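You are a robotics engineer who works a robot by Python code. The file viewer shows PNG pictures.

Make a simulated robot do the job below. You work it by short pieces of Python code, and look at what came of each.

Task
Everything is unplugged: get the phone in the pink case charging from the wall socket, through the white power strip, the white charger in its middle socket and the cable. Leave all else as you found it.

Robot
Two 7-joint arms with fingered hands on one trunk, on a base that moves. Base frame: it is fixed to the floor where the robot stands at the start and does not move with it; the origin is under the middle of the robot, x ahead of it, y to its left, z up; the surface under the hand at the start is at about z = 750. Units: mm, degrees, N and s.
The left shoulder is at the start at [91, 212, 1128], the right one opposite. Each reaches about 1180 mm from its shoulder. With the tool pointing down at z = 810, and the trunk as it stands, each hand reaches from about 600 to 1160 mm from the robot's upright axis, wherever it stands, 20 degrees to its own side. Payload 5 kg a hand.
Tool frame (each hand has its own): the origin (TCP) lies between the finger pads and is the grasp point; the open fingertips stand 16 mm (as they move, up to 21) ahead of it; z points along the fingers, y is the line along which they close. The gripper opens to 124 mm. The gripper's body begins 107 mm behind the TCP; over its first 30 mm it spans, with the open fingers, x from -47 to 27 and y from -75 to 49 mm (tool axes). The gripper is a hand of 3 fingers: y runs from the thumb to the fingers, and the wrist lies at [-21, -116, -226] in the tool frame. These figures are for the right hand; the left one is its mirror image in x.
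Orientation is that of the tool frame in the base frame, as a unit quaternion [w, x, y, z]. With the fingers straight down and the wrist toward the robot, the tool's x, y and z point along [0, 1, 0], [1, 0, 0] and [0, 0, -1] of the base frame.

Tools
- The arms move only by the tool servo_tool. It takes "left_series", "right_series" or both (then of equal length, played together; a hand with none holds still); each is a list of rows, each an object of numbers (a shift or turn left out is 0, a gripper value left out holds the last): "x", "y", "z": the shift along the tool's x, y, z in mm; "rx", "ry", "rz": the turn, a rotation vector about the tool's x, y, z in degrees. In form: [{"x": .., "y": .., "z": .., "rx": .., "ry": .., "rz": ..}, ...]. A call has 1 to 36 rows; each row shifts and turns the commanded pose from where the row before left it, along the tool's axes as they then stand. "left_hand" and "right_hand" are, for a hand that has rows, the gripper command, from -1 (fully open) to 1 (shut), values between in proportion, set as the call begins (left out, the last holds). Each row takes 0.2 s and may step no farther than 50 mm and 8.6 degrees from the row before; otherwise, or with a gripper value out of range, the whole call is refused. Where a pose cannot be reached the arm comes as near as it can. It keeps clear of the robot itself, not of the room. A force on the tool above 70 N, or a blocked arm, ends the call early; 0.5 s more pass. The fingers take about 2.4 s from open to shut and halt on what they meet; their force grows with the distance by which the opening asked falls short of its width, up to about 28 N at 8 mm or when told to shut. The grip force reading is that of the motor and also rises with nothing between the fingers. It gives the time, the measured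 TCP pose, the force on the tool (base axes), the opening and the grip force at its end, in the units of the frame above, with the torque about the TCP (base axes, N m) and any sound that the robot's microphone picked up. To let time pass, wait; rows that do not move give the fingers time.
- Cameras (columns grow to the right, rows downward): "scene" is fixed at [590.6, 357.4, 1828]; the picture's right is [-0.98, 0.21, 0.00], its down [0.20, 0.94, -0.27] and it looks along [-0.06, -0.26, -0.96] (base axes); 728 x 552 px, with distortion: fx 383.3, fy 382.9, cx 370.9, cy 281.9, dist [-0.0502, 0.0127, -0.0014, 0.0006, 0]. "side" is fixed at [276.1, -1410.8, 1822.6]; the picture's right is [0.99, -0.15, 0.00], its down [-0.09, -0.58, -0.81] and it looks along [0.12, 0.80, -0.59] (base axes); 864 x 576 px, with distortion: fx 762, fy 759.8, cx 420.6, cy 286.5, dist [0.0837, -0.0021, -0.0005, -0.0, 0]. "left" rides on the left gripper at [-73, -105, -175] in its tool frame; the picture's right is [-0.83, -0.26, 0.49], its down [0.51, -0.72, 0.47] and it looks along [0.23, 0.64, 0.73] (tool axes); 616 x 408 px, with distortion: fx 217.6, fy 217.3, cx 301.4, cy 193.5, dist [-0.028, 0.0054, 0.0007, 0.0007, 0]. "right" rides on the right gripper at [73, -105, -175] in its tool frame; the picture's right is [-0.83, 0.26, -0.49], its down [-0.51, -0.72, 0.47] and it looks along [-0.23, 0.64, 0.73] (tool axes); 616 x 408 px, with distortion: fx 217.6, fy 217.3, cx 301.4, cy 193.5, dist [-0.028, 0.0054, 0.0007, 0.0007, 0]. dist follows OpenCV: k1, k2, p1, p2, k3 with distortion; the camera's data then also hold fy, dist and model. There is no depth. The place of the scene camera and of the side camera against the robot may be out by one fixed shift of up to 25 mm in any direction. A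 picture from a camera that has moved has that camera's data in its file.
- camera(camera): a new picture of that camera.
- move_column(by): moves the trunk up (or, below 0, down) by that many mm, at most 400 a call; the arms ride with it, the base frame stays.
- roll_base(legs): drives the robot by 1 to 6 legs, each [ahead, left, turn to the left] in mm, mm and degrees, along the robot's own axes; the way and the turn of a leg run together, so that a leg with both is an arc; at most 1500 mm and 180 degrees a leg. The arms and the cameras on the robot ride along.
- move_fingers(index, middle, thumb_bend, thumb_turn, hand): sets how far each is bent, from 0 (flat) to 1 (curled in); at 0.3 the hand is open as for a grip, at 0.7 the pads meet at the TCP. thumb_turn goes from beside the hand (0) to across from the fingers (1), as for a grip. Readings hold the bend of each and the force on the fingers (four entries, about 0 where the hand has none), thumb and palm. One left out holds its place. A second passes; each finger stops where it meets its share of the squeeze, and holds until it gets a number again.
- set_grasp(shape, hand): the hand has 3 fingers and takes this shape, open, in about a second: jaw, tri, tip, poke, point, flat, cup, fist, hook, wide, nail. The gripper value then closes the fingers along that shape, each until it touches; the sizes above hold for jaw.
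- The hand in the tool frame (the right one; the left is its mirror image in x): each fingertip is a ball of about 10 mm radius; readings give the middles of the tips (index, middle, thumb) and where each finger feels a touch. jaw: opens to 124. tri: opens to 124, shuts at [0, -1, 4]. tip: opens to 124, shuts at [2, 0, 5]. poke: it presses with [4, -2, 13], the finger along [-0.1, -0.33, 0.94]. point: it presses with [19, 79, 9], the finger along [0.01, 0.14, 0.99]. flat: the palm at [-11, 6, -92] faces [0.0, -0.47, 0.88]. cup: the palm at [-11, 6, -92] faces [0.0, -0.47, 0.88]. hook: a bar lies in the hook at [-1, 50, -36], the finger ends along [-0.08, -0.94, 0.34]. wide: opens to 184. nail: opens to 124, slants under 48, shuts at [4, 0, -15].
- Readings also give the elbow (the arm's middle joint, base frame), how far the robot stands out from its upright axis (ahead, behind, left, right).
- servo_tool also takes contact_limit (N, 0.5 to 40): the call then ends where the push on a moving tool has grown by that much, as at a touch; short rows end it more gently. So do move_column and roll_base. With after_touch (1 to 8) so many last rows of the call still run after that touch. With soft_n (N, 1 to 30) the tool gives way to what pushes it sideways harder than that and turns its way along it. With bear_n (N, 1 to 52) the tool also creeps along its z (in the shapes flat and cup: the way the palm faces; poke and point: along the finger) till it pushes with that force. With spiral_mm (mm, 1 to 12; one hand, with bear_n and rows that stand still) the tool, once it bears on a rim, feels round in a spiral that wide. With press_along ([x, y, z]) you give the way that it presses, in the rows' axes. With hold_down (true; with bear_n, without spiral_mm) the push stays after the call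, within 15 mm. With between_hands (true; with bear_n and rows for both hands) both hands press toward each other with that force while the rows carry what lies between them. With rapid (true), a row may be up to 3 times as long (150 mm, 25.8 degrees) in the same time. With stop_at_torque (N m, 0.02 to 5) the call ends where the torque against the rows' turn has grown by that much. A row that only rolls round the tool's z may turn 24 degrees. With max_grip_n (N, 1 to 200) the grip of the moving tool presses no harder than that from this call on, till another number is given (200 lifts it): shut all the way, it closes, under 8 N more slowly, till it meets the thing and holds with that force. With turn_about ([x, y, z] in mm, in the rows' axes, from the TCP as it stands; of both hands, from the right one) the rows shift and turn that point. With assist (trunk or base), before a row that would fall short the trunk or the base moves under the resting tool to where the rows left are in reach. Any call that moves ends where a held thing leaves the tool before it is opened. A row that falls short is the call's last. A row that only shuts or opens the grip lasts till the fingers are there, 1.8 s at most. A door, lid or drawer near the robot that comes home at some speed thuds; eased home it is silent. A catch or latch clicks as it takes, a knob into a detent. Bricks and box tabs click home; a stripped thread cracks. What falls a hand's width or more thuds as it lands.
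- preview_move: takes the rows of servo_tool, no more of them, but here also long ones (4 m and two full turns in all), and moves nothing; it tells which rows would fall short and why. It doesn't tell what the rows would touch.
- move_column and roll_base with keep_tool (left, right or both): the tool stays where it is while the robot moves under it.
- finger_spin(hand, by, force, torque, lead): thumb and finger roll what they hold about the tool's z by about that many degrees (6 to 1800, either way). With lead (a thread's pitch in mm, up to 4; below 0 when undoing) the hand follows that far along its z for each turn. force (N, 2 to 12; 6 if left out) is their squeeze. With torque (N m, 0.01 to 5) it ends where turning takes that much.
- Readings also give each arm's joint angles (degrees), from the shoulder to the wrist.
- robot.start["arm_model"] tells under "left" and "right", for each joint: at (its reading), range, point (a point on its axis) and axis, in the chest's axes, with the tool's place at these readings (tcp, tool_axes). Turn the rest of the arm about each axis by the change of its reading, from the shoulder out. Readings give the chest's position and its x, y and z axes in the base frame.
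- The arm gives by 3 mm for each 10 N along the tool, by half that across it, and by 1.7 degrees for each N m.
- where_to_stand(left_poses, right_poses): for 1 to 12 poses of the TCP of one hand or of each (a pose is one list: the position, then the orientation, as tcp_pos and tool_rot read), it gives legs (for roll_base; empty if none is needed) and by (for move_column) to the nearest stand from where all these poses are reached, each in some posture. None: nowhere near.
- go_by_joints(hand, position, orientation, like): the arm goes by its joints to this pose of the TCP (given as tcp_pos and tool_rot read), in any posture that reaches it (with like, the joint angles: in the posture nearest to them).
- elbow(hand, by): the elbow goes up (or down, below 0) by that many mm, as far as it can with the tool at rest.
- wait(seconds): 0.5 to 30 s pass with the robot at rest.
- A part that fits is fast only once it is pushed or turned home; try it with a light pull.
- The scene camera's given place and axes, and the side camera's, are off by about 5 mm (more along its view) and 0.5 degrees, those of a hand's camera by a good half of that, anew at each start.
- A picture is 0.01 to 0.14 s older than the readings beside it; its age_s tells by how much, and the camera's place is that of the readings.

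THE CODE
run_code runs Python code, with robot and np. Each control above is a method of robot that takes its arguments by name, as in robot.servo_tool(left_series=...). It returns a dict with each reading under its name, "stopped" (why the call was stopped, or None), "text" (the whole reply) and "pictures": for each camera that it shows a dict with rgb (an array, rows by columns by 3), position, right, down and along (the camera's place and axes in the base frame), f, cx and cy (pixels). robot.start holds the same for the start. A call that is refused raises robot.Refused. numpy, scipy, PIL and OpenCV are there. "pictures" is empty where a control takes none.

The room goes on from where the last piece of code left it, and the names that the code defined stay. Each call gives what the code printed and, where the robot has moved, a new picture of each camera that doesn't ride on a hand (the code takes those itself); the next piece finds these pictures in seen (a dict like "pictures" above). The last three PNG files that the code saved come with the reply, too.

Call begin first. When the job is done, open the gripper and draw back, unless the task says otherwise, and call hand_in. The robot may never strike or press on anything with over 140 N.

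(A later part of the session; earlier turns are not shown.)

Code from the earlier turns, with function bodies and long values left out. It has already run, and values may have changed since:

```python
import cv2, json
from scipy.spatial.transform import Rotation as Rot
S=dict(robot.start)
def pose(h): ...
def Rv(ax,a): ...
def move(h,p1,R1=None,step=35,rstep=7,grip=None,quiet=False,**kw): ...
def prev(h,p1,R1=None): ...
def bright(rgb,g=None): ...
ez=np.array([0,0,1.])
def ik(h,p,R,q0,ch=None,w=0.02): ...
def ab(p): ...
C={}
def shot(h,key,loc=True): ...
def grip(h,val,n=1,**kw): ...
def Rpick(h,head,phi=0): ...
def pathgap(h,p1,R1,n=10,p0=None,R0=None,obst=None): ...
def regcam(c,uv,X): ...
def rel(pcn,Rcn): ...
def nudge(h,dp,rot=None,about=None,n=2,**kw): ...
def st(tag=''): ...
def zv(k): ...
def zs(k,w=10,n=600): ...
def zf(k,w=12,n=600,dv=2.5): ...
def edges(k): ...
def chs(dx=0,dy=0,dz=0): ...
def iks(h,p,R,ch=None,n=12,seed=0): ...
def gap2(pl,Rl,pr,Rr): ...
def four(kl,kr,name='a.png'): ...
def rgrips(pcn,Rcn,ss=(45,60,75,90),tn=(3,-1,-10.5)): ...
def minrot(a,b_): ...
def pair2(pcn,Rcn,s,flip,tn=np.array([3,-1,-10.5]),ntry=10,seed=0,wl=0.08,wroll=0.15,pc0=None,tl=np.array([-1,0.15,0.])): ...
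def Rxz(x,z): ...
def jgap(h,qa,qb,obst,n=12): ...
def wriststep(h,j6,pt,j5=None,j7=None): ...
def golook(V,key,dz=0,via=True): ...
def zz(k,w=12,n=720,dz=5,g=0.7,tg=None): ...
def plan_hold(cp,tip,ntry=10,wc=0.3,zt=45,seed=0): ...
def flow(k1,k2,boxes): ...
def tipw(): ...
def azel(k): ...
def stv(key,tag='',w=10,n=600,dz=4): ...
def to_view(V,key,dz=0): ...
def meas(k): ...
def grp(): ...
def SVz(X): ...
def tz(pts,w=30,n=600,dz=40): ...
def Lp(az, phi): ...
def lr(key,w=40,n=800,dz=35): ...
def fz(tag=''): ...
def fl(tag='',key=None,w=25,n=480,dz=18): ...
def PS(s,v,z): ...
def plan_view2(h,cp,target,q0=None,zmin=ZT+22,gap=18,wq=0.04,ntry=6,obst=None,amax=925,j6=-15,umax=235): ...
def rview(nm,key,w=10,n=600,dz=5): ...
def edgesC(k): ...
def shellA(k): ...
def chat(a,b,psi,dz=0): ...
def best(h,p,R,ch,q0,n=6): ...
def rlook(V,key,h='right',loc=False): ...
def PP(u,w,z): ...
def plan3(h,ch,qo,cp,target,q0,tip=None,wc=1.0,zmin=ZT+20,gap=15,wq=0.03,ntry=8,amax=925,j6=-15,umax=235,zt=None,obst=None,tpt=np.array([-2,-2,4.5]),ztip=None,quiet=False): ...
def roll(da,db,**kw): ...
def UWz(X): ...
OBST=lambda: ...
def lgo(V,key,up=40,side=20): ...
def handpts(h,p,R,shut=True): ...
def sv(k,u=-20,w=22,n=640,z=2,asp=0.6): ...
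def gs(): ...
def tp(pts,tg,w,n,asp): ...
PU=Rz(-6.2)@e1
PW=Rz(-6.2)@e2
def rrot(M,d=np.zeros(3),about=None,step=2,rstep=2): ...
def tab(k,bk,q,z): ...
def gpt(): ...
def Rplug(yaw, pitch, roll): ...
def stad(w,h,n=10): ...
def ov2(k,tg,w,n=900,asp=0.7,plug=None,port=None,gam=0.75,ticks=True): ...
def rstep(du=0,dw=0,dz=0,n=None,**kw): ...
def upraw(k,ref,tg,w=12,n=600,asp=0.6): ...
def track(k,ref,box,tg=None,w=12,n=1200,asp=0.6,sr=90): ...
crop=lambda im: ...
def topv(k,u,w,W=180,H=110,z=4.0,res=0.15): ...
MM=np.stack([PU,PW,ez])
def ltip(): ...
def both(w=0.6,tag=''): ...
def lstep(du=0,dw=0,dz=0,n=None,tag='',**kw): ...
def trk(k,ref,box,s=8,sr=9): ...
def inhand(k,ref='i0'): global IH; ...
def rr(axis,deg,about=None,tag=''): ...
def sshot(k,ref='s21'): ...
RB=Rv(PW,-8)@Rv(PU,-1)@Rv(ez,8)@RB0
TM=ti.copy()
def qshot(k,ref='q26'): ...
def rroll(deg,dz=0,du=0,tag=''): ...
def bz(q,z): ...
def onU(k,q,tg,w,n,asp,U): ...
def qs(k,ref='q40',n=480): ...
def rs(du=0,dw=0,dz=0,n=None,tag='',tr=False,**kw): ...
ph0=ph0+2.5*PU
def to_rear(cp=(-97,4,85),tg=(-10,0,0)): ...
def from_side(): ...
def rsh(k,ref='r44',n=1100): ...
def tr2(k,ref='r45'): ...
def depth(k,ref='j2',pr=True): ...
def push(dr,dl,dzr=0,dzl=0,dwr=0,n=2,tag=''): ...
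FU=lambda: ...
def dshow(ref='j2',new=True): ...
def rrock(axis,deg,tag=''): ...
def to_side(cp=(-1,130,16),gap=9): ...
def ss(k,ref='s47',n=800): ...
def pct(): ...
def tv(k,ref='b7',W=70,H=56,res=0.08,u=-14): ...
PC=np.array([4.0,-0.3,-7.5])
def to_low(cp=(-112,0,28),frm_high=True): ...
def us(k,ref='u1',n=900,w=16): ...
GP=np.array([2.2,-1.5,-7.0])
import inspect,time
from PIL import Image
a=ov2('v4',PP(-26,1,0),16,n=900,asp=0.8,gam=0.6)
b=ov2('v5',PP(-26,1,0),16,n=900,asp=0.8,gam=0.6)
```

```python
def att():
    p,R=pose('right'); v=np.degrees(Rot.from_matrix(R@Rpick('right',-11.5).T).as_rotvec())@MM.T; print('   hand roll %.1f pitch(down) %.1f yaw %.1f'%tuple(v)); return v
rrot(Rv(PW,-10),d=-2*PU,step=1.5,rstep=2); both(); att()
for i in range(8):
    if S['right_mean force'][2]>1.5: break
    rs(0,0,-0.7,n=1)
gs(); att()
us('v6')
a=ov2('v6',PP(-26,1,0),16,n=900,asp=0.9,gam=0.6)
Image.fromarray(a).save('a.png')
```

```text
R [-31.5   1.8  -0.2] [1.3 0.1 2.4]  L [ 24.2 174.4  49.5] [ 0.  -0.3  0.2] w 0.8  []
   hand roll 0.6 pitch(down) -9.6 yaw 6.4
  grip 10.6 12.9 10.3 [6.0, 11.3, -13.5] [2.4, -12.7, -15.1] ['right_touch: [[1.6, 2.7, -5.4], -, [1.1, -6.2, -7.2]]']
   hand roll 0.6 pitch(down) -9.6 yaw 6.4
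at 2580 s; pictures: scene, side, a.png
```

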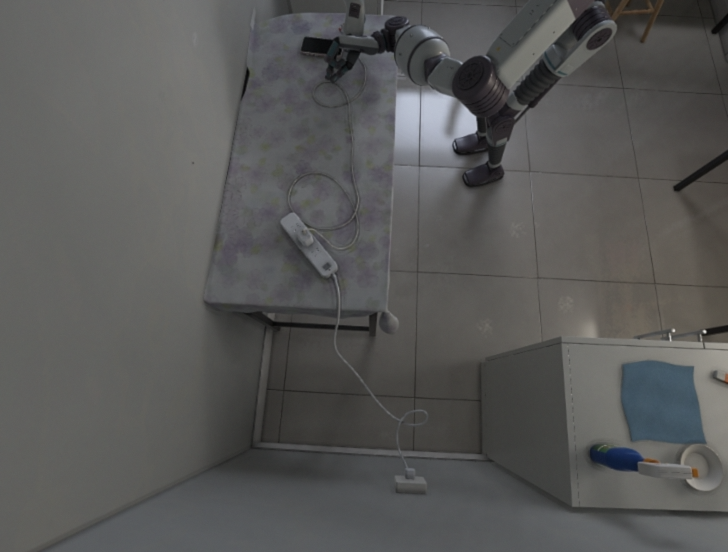

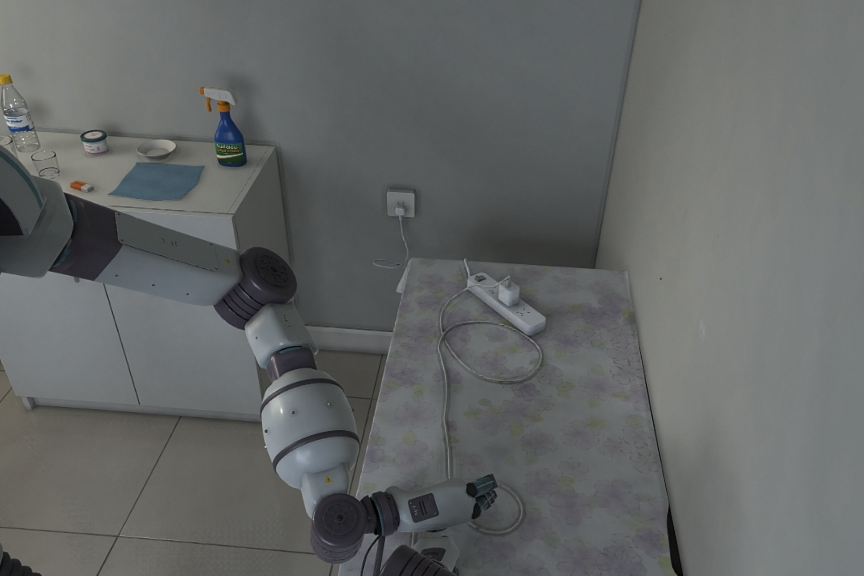

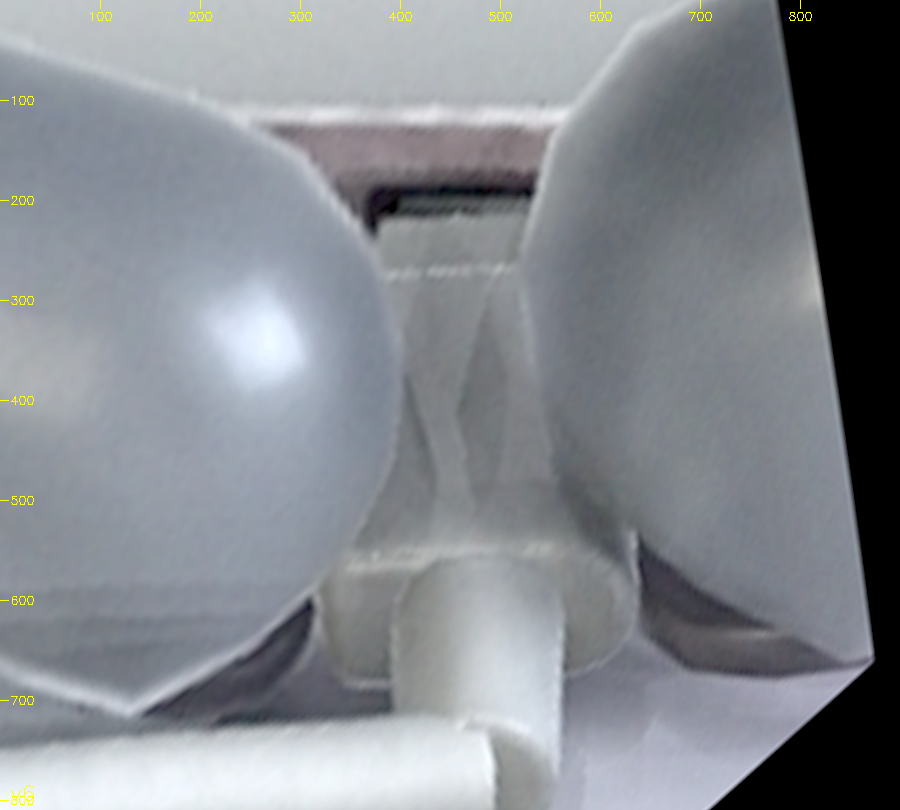

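```python
grip('right',1,n=3,max_grip_n=6); both(0.8); gs()
for i in range(3):
    rs(0,0,-0.7,n=1)
    if S['right_mean force'][2]>4: break
gs(); att()
us('v7')
a=ov2('v7',PP(-26,1,0),16,n=900,asp=0.9,gam=0.6)
Image.fromarray(a).save('a.png')
```

```text
R [-31.6   1.9  -0.6] [0.2 0.1 0.9]  L [ 24.4 174.5  49.7] [-0.1 -0.2  0.2] w 1.7  []
  grip 7.0 8.7 6.0 [6.0, 11.3, -13.5] [4.0, -13.0, -16.7] ['right_touch: [[0.3, 4.6, -5.9], -, [0.7, -5.9, -7.9]]']
 R [-32.4   1.2  -1.2] [0.8 0.1 2. ]  L [ 24.3 174.5  49.6] [ 0.1 -0.  -0.3] w 1.8  []
 R [-32.1   1.4  -1.5] [-0.   0.3  3.2]  L [ 24.  174.4  49.9] [-0.1 -0.2  0. ] w 2.2  []
 R [-32.3   1.4  -1.5] [ 0.7 -0.5  5.1]  L [ 24.1 174.4  49.7] [ 0.1 -0.   0.1] w 2.2  []
  grip 8.4 10.8 6.3 [6.4, 11.0, -14.1] [4.0, -13.0, -16.7] ['right_touch: [[0.6, 4.0, -5.8], -, [1.0, -6.0, -7.7]]']
   hand roll 0.6 pitch(down) -9.6 yaw 6.4
at 2588 s; pictures: scene, side, a.png
```

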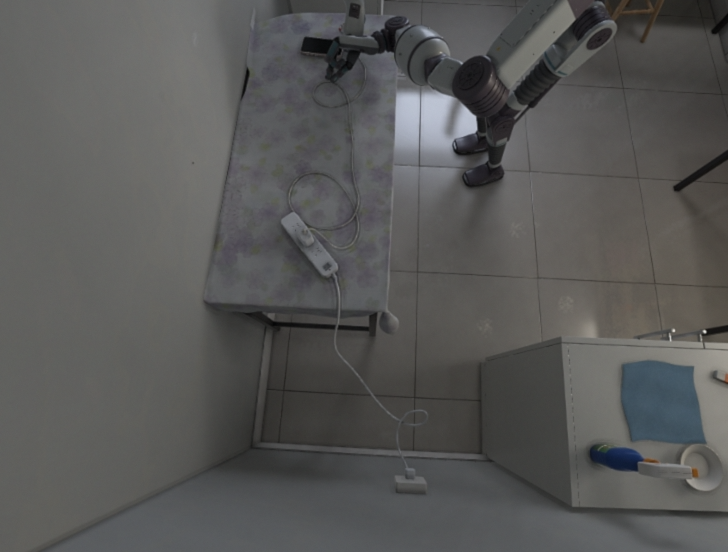

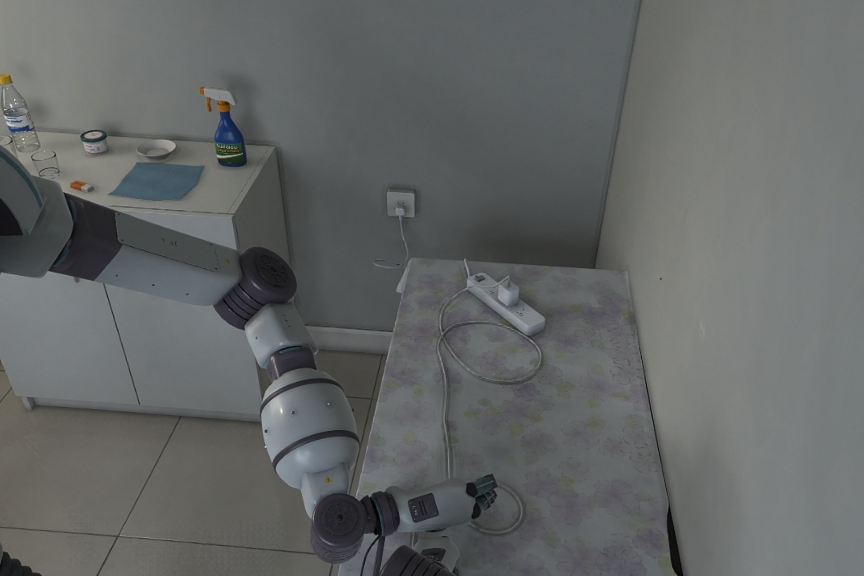

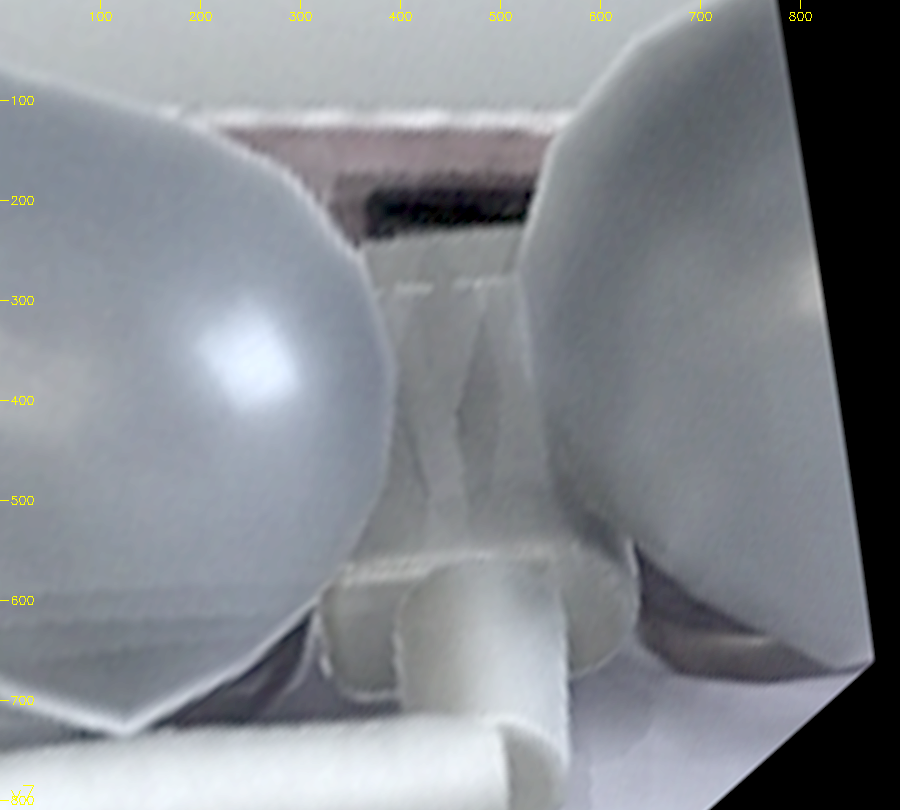

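```python
rs(0,0,4.0,n=3)
grip('right',1,n=3,max_grip_n=10); both(0.6); gs()
def setatt(r,pt,y,d=np.zeros(3),rstep=2):
    p,R=pose('right'); T=Rv(ez,y)@Rv(PW,pt)@Rv(PU,r)@Rpick('right',-11.5)
    rrot(T@R.T,d=d,step=1.5,rstep=rstep); both(); att()
setatt(4.0,4.5,4.5,d=2*PU)
gs()
us('v8')
a=ov2('v8',PP(-22,1,0),16,n=900,asp=0.9,gam=0.6)
Image.fromarray(a).save('a.png')
```

```text
R [-31.3   1.4  -0.6] [ 0.1  0.5 -0.2]  L [ 24.4 174.5  49.8] [-0.4  0.  -0.2] w 1.9  []
 R [-31.4   1.5  -0.6] [ 0.   0.  -0.1]  L [ 24.4 174.4  49.7] [-0.2  0.  -0.2] w 1.3  []
  grip 8.4 10.8 9.8 [7.4, 10.2, -14.2] [4.0, -13.0, -16.7] ['right_touch: [[1.7, 3.7, -5.3], -, [3.1, -5.6, -8.0]]']
 R [-29.4   1.7   0.7] [-0.2 -0.   0. ]  L [ 24.4 174.5  49.6] [ 0.2 -0.   0.4] w 1.7  []
   hand roll 3.9 pitch(down) 4.7 yaw 4.4
  grip 8.6 10.7 10.1 [7.4, 10.2, -14.2] [4.0, -13.0, -16.7] ['right_touch: [[2.5, 3.9, -5.8], -, [2.3, -6.6, -7.5]]']
at 2596 s; pictures: scene, side, a.png
```

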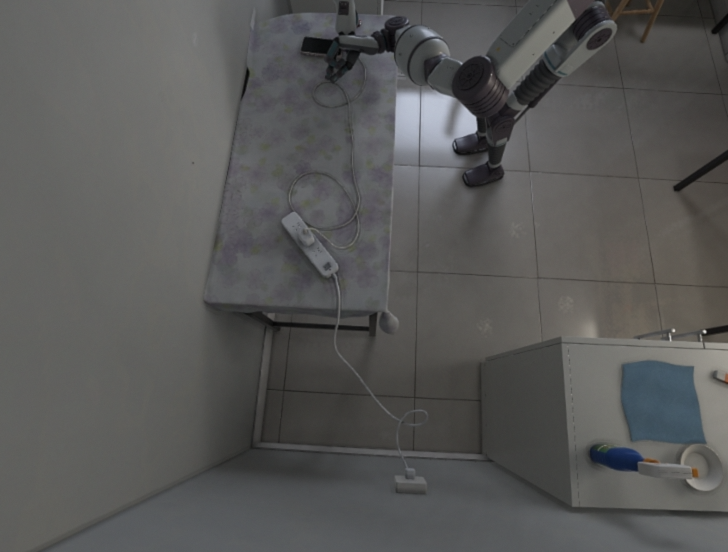

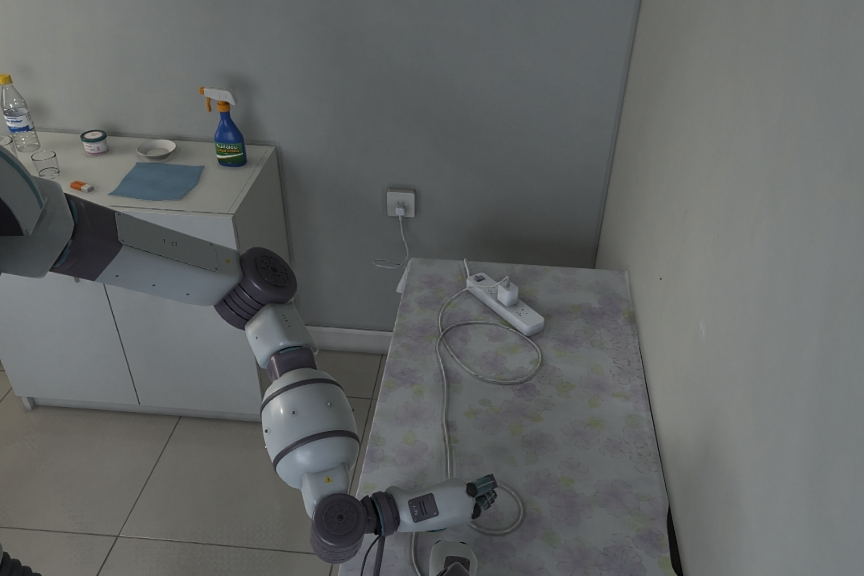

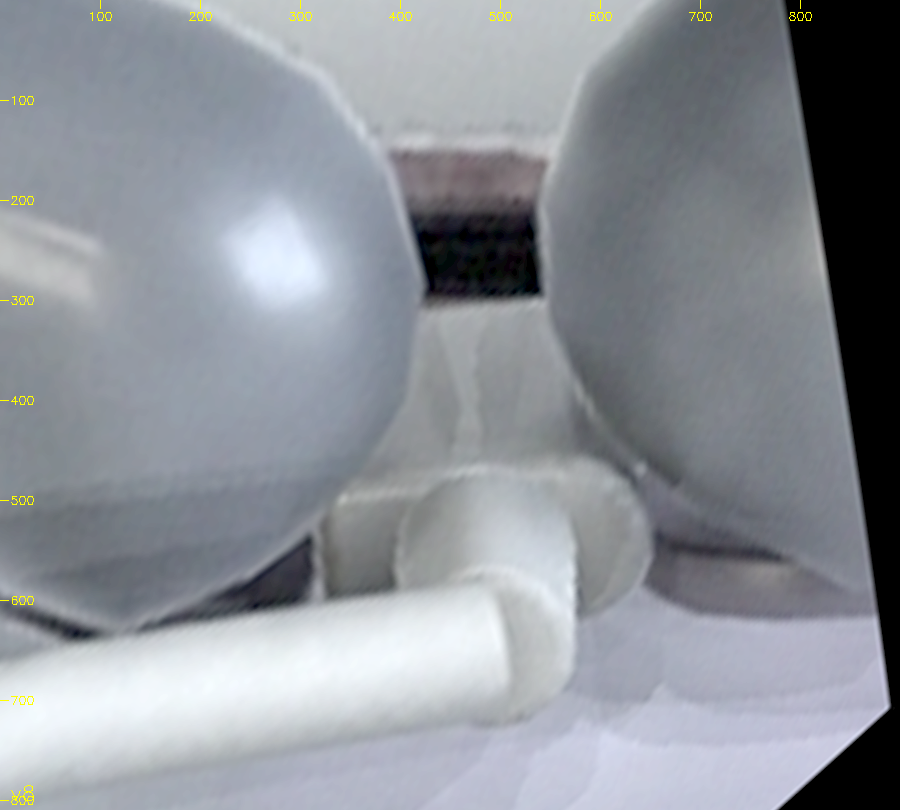

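```python
setatt(9.5,4.5,4.5,d=0.8*ez); gs()
us('v9')
a=ov2('v9',PP(-22,1,0),16,n=900,asp=0.9,gam=0.6)
grip('right',1,n=3,max_grip_n=14); both(1.0); gs()
us('v10')
b=ov2('v10',PP(-22,1,0),16,n=900,asp=0.9,gam=0.6)
Image.fromarray(np.hstack([a,b])).save('a.png')
```

```text
R [-29.4   0.7   1.8] [-0.1 -0.2 -0.1]  L [ 24.4 174.5  49.6] [ 0.1 -0.3  0.3] w 1.7  []
   hand roll 9.3 pitch(down) 4.7 yaw 4.0
  grip 8.7 10.8 9.9 [7.4, 10.2, -14.2] [4.0, -13.0, -16.7] ['right_touch: [[2.3, 3.7, -6.3], -, [2.7, -5.9, -7.4]]']
 R [-29.5   0.8   1.8] [-0.3  0.1 -0.2]  L [ 24.4 174.5  49.6] [-0.3  0.1  0. ] w 1.1  []
  grip 12.7 15.0 13.9 [5.6, 11.4, -13.1] [3.6, -12.6, -15.9] ['right_touch: [[1.4, 4.2, -5.4], -, [0.9, -4.7, -8.2]]']
at 2603 s; pictures: scene, side, a.png
```

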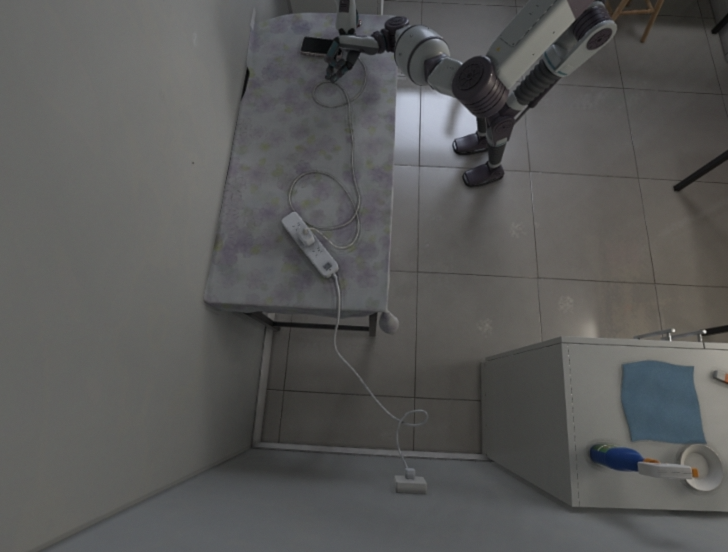

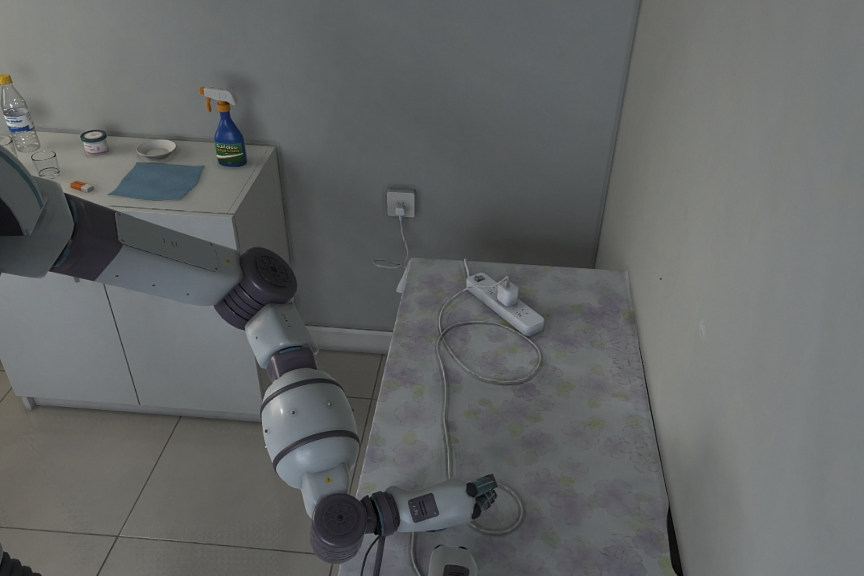

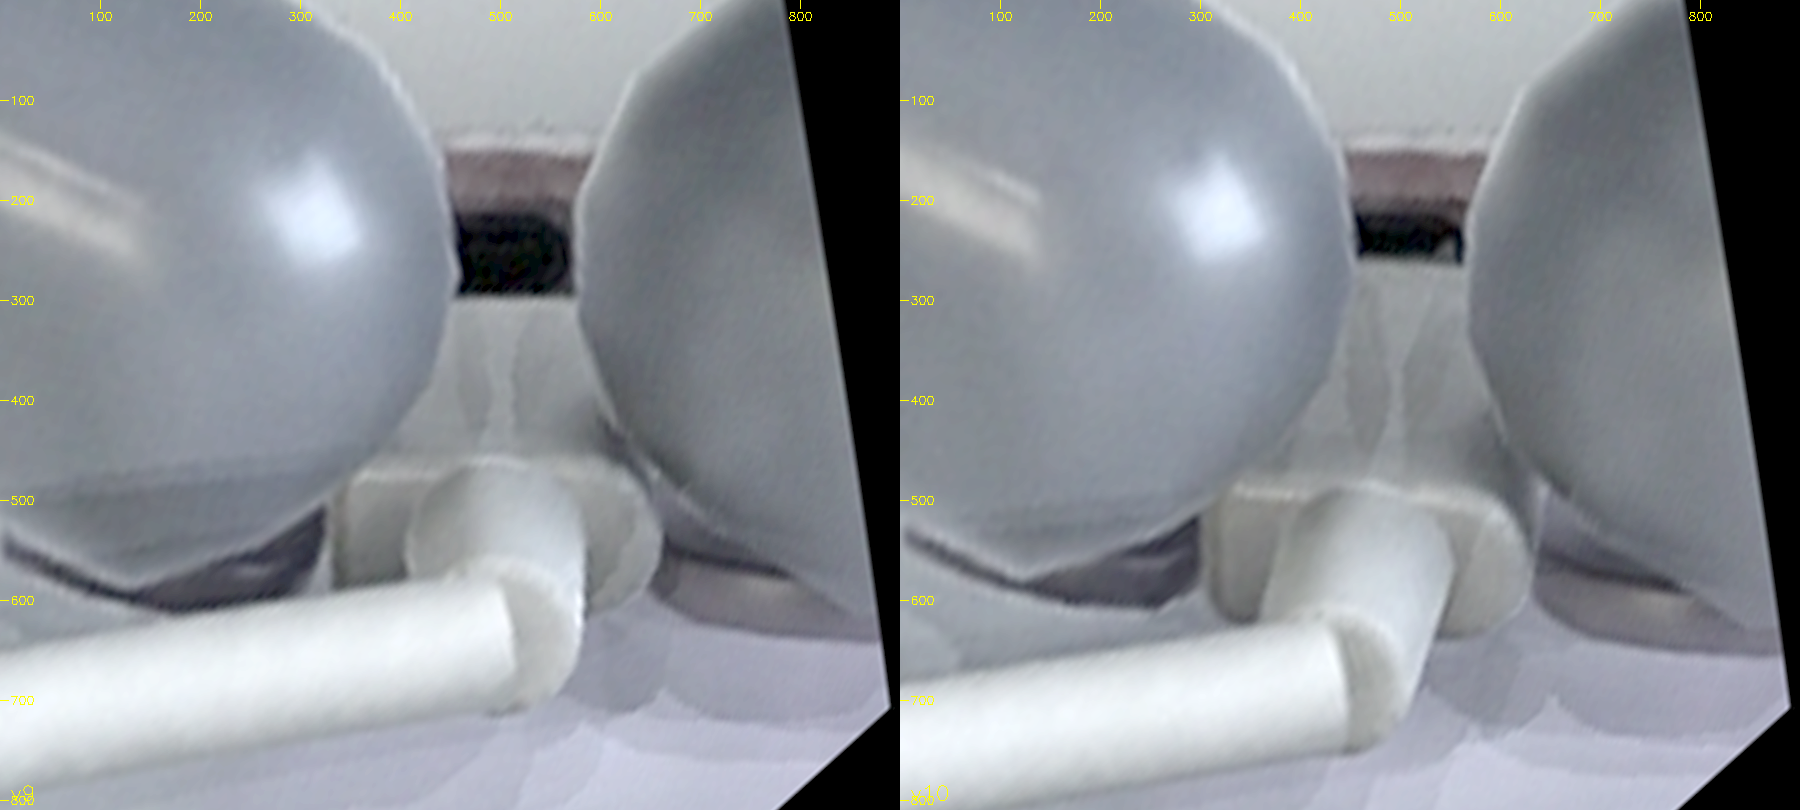

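```python
c=shot('right','r1',loc=False)
im=topv('r1',-20,70,W=420,H=360,z=-5,res=0.4)
C['sc']=seen['scene']
Image.fromarray(im).save('a.png')
try:
    im2=topv('sc',0,250,W=700,H=900,z=-5,res=0.8); Image.fromarray(im2).save('b.png')
except Exception as e: print(e)
print(ab(ph0), S['left_joint angles'], S['right_joint angles'])
```

```text
[ 599.76 -666.26  756.3 ] [70.7, 24.7, -97.4, 93.9, -36.7, -91.8, 72.4] [59.8, 44.6, -63.5, 93.2, 88.2, -43.5, -39.9]
at 2605 s; pictures: a.png, b.png
```

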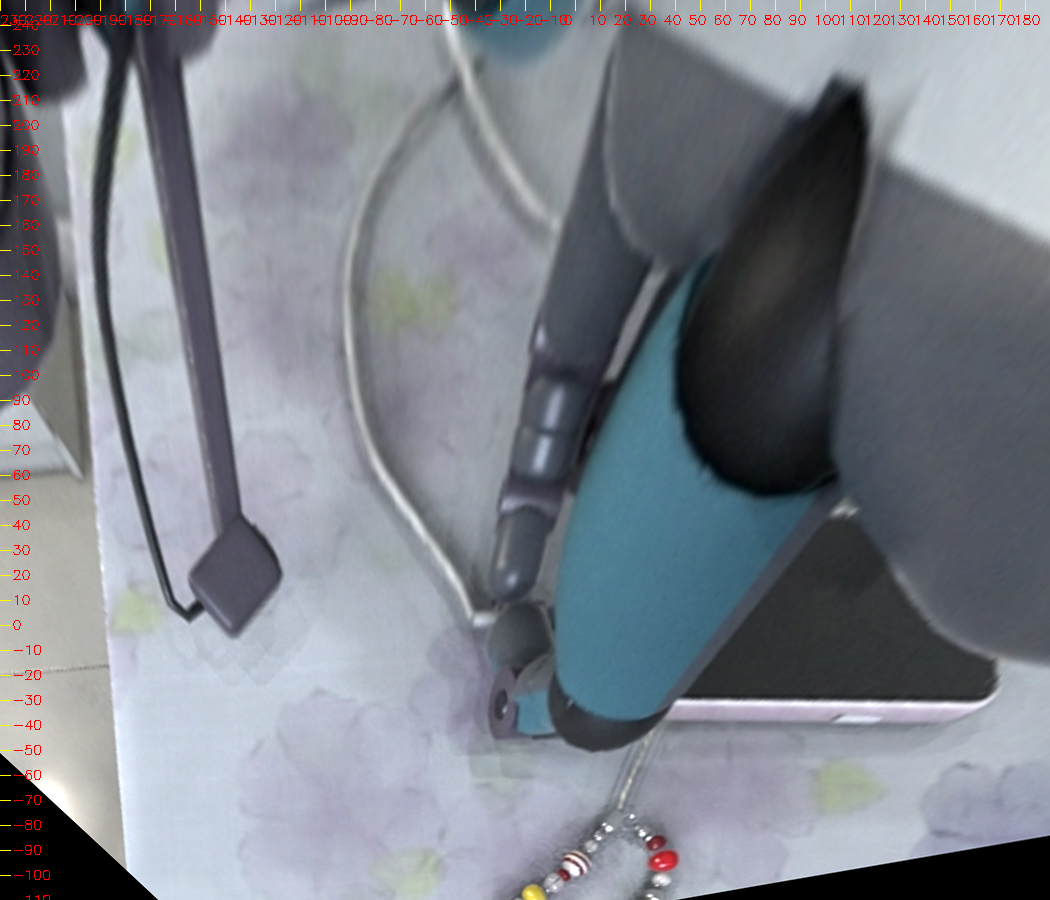

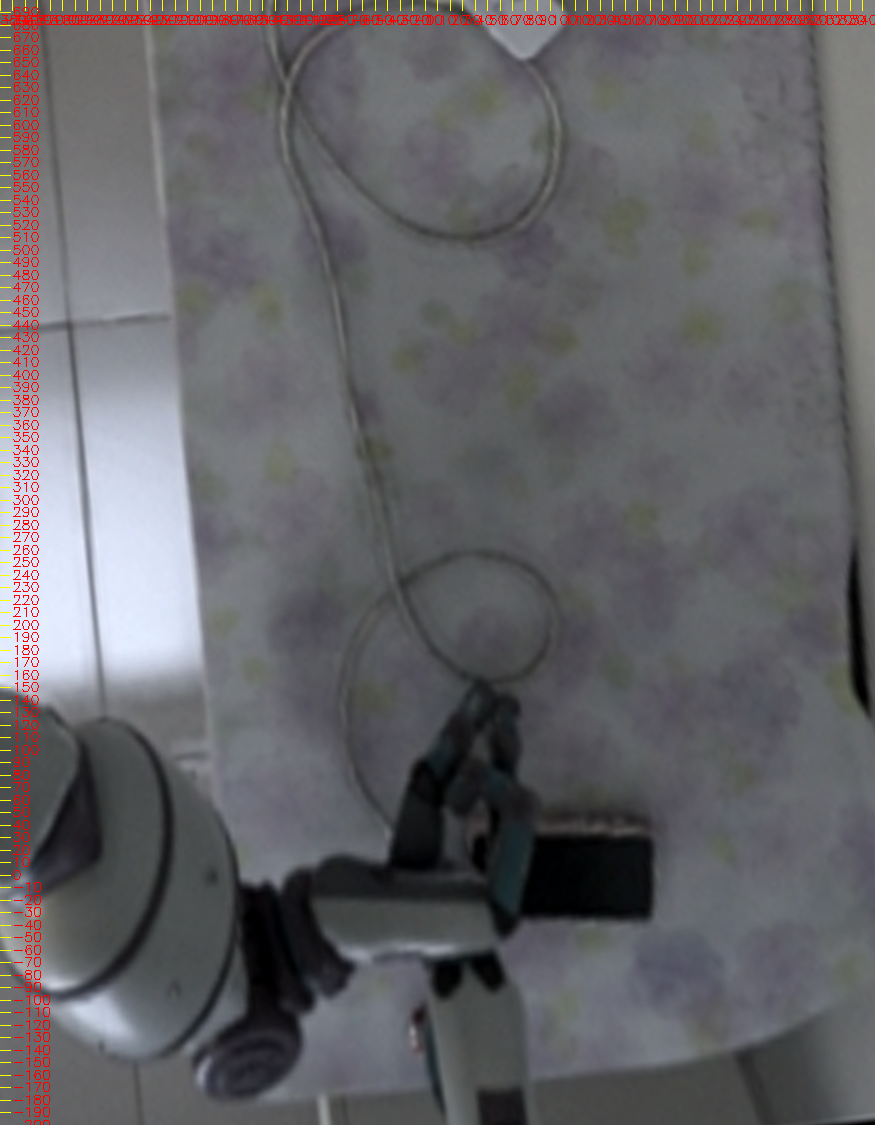

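```python
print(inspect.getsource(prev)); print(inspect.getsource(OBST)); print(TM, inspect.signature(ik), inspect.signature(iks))
RS=Rpick('left',-6.2,35)
def LP(u,w,z,R=RS): return PP(u,w,z)-R@TM
p,R=pose('left')
w0=p+70*ez+50*PW+10*PU
pathgap('left',w0,R)
pathgap('left',LP(-66,120,60),RS,p0=w0,R0=R)
pathgap('left',LP(-66,100,5),RS,p0=LP(-66,120,60),R0=RS)
pathgap('left',LP(-125,12,5),RS,p0=LP(-66,100,5),R0=RS)
print(RB.T@RS)
```

```text
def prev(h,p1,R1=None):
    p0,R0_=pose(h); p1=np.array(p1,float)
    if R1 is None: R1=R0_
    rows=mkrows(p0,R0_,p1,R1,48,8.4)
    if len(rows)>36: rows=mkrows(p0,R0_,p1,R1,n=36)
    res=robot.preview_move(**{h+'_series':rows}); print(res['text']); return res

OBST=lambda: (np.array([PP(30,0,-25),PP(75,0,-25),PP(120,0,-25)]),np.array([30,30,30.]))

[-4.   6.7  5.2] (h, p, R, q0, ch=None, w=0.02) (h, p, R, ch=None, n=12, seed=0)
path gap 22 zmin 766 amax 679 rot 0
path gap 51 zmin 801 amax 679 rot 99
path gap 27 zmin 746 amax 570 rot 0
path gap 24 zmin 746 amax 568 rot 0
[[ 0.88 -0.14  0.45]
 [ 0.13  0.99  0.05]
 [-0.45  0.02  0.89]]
at 2605 s; pictures: none, as the robot has not moved
```

```python
move('left',w0,R,step=20,quiet=True)
res=prev('left',LP(-66,120,60),RS)
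if 'short' not in res['text'] or 'no row' in res['text'].lower() or 'all rows' in res['text'].lower():
    move('left',LP(-66,120,60),RS,step=25,rstep=6); print(S['left_joint angles'])
```

```text
every row is in reach
left fingertips at the last pose, as now bent (base frame): [[400.0, -657.0, 816.0], [383.0, -639.0, 877.0], [409.0, -642.0, 820.0]]
left t 2613.1 p [ 402.4 -650.4  823.9] y [-0.35 -0.94 -0.01] z [ 0.54 -0.2  -0.82] F [-0.2, -0.5, -0.6] w 0.0 g 9.9 J [113.2, 37.7, -133.9, 105.9, -12.4, 1.3, 41.1] el [195.5, -203.0, 1309.4] stop None
   err [-0.45 -0.43  1.05] 0.38
[113.2, 37.7, -133.9, 105.9, -12.4, 1.3, 41.1]
at 2613 s; pictures: scene, side
```

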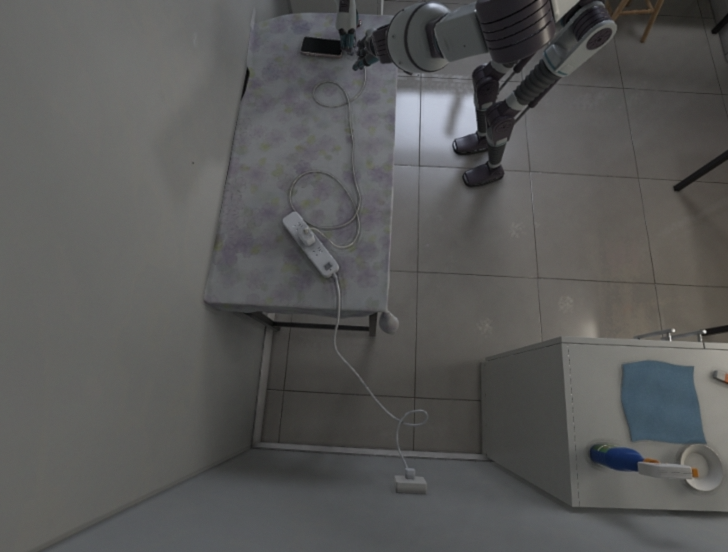

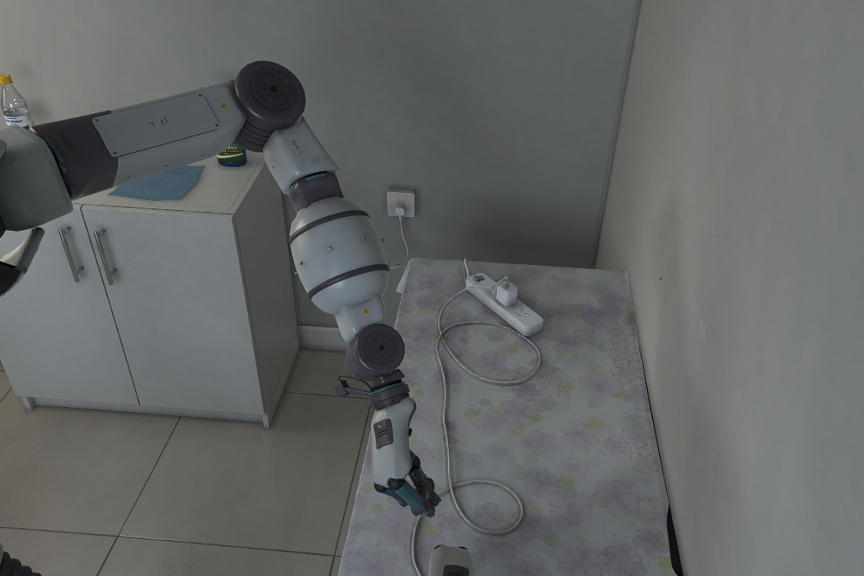

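```python
move('left',LP(-62,105,14),RS,step=15,quiet=True); both()
move('left',LP(-62,105,0),RS,step=1.5,quiet=True,contact_limit=1.5); both()
shot('right','r2',loc=False); shot('left','l2',loc=False)
Image.fromarray(topv('r2',-70,70,W=260,H=300,z=-5,res=0.35)).save('a.png')
Image.fromarray(cv2.resize(bright(C['l2']['rgb']),None,fx=2,fy=2,interpolation=cv2.INTER_CUBIC)).save('b.png')
```

```text
R [-29.5   0.8   1.8] [-0.2  0.   0.3]  L [-63.3 105.3  12.9] [ 0.2 -0.2  0.1] w 1.3  []
 R [-29.5   0.8   1.9] [ 0.   0.2 -0.2]  L [-63.1 105.    4.9] [0.1 0.1 0.1] w 1.2 stopped in row 8 (left hand): the force  []
at 2621 s; pictures: scene, side, a.png, b.png
```

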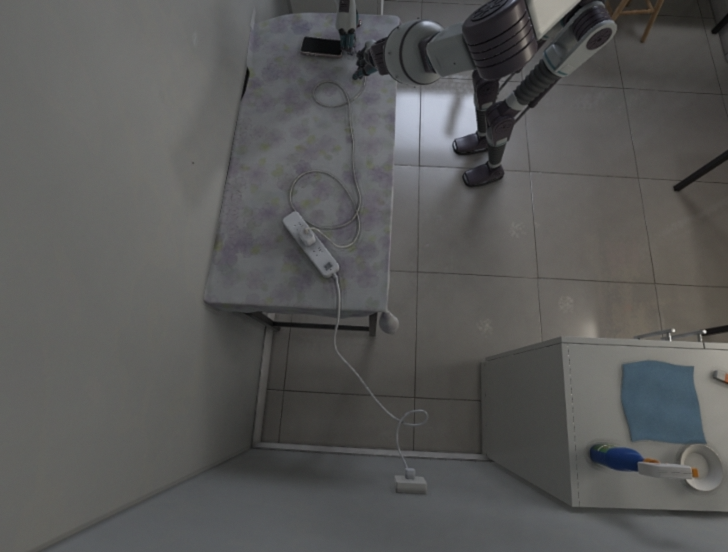

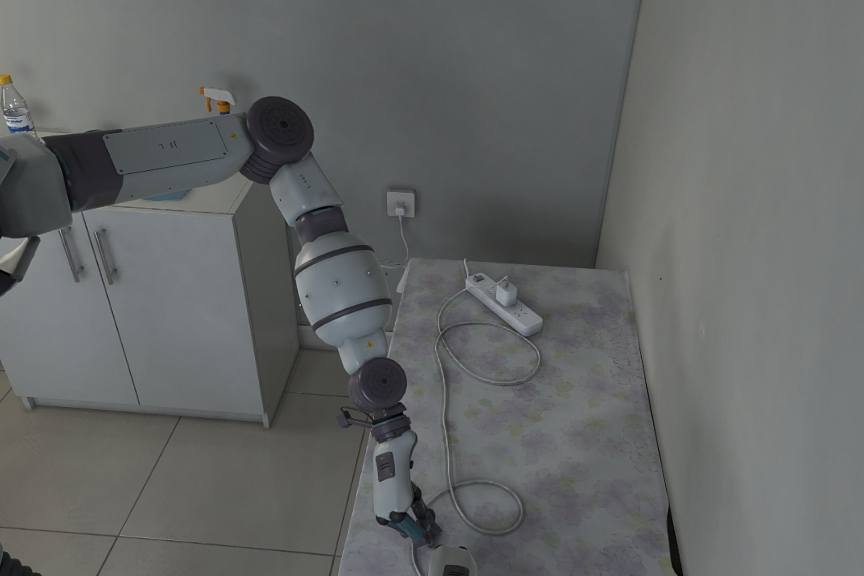

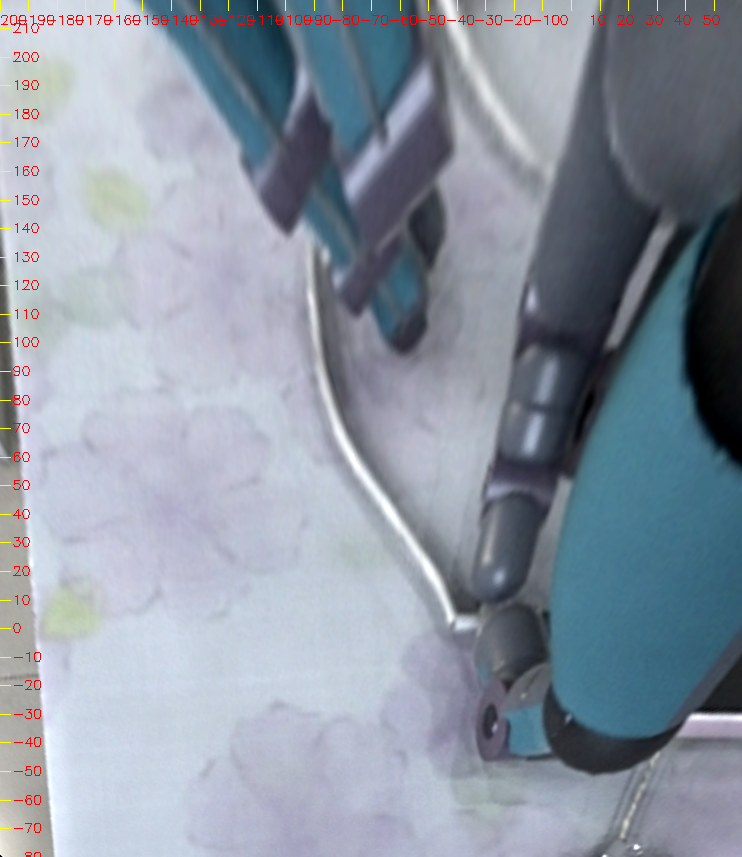

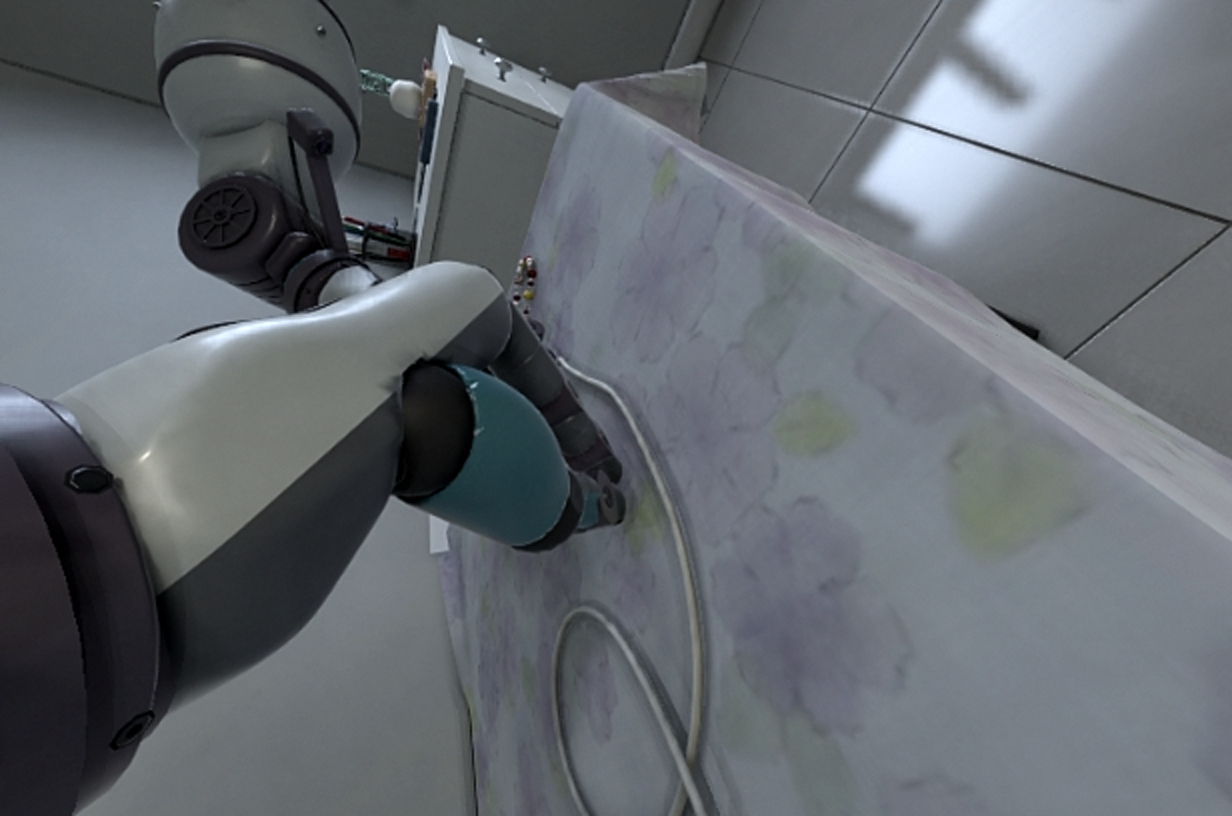

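```python
lstep(0,0,-0.8,n=1)
lstep(-45,-25,0,n=14)
shot('right','r3',loc=False)
Image.fromarray(topv('r3',-70,70,W=260,H=300,z=-5,res=0.35)).save('a.png')
```

```text
R [-29.6   0.7   1.8] [-0.1 -0.1 -0.2]  L [-63.1 104.9   4.8] [-0.1  0.2  2.6] w 1.2  []
 R [-29.6   0.7   1.9] [-0.3  0.2 -0. ]  L [-105.3   78.5    4.1] [1.3 0.6 3.1] w 1.3  []
at 2628 s; pictures: scene, side, a.png
```

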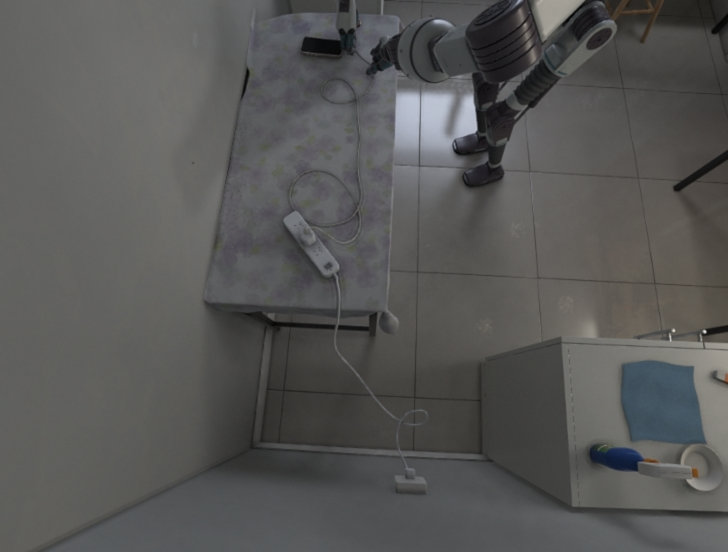

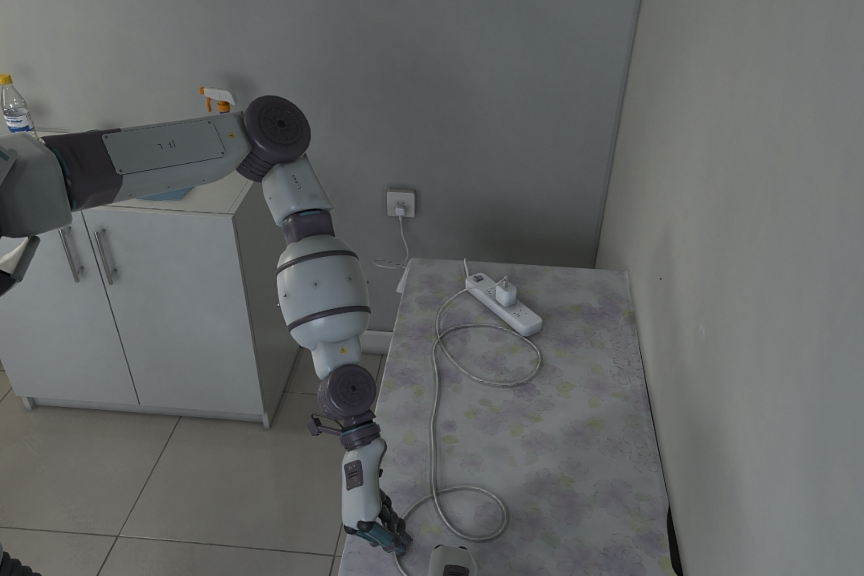

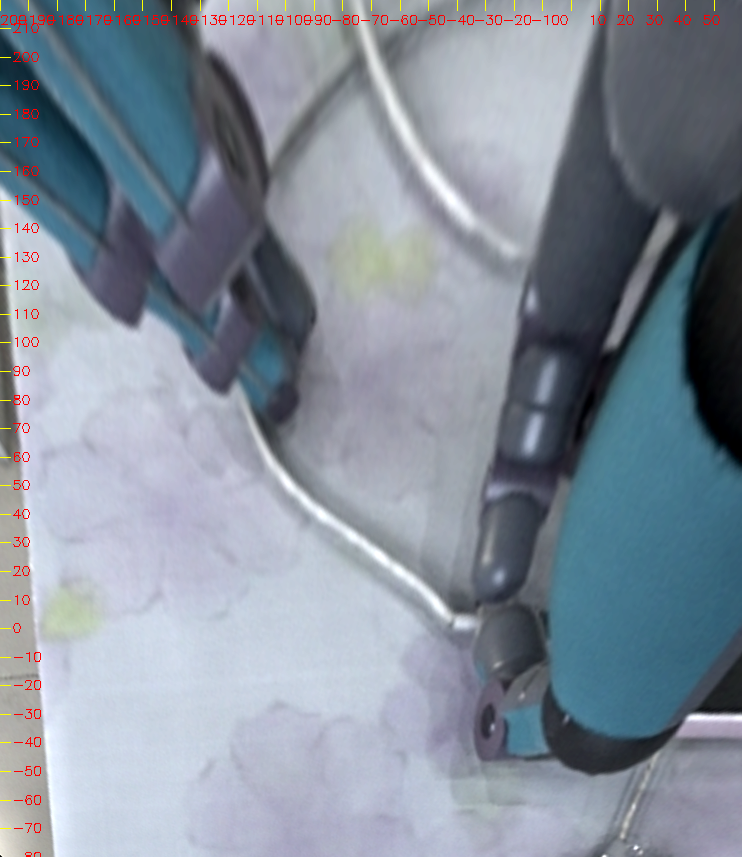

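```python
lstep(-15,-35,0.5,n=12)
lstep(-3,-35,0,n=12)
shot('right','r4',loc=False)
Image.fromarray(topv('r4',-70,50,W=260,H=300,z=-5,res=0.35)).save('a.png')
```

```text
R [-29.6   0.7   1.8] [ 0.2 -0.5  0. ]  L [-121.4   43.9    4. ] [0.3 1.1 2.3] w 1.2  []
 R [-29.6   0.7   2. ] [ 0.  -0.3 -0. ]  L [-123.4   10.6    3.8] [-0.4  1.3  3.3] w 1.2  []
at 2638 s; pictures: scene, side, a.png
```

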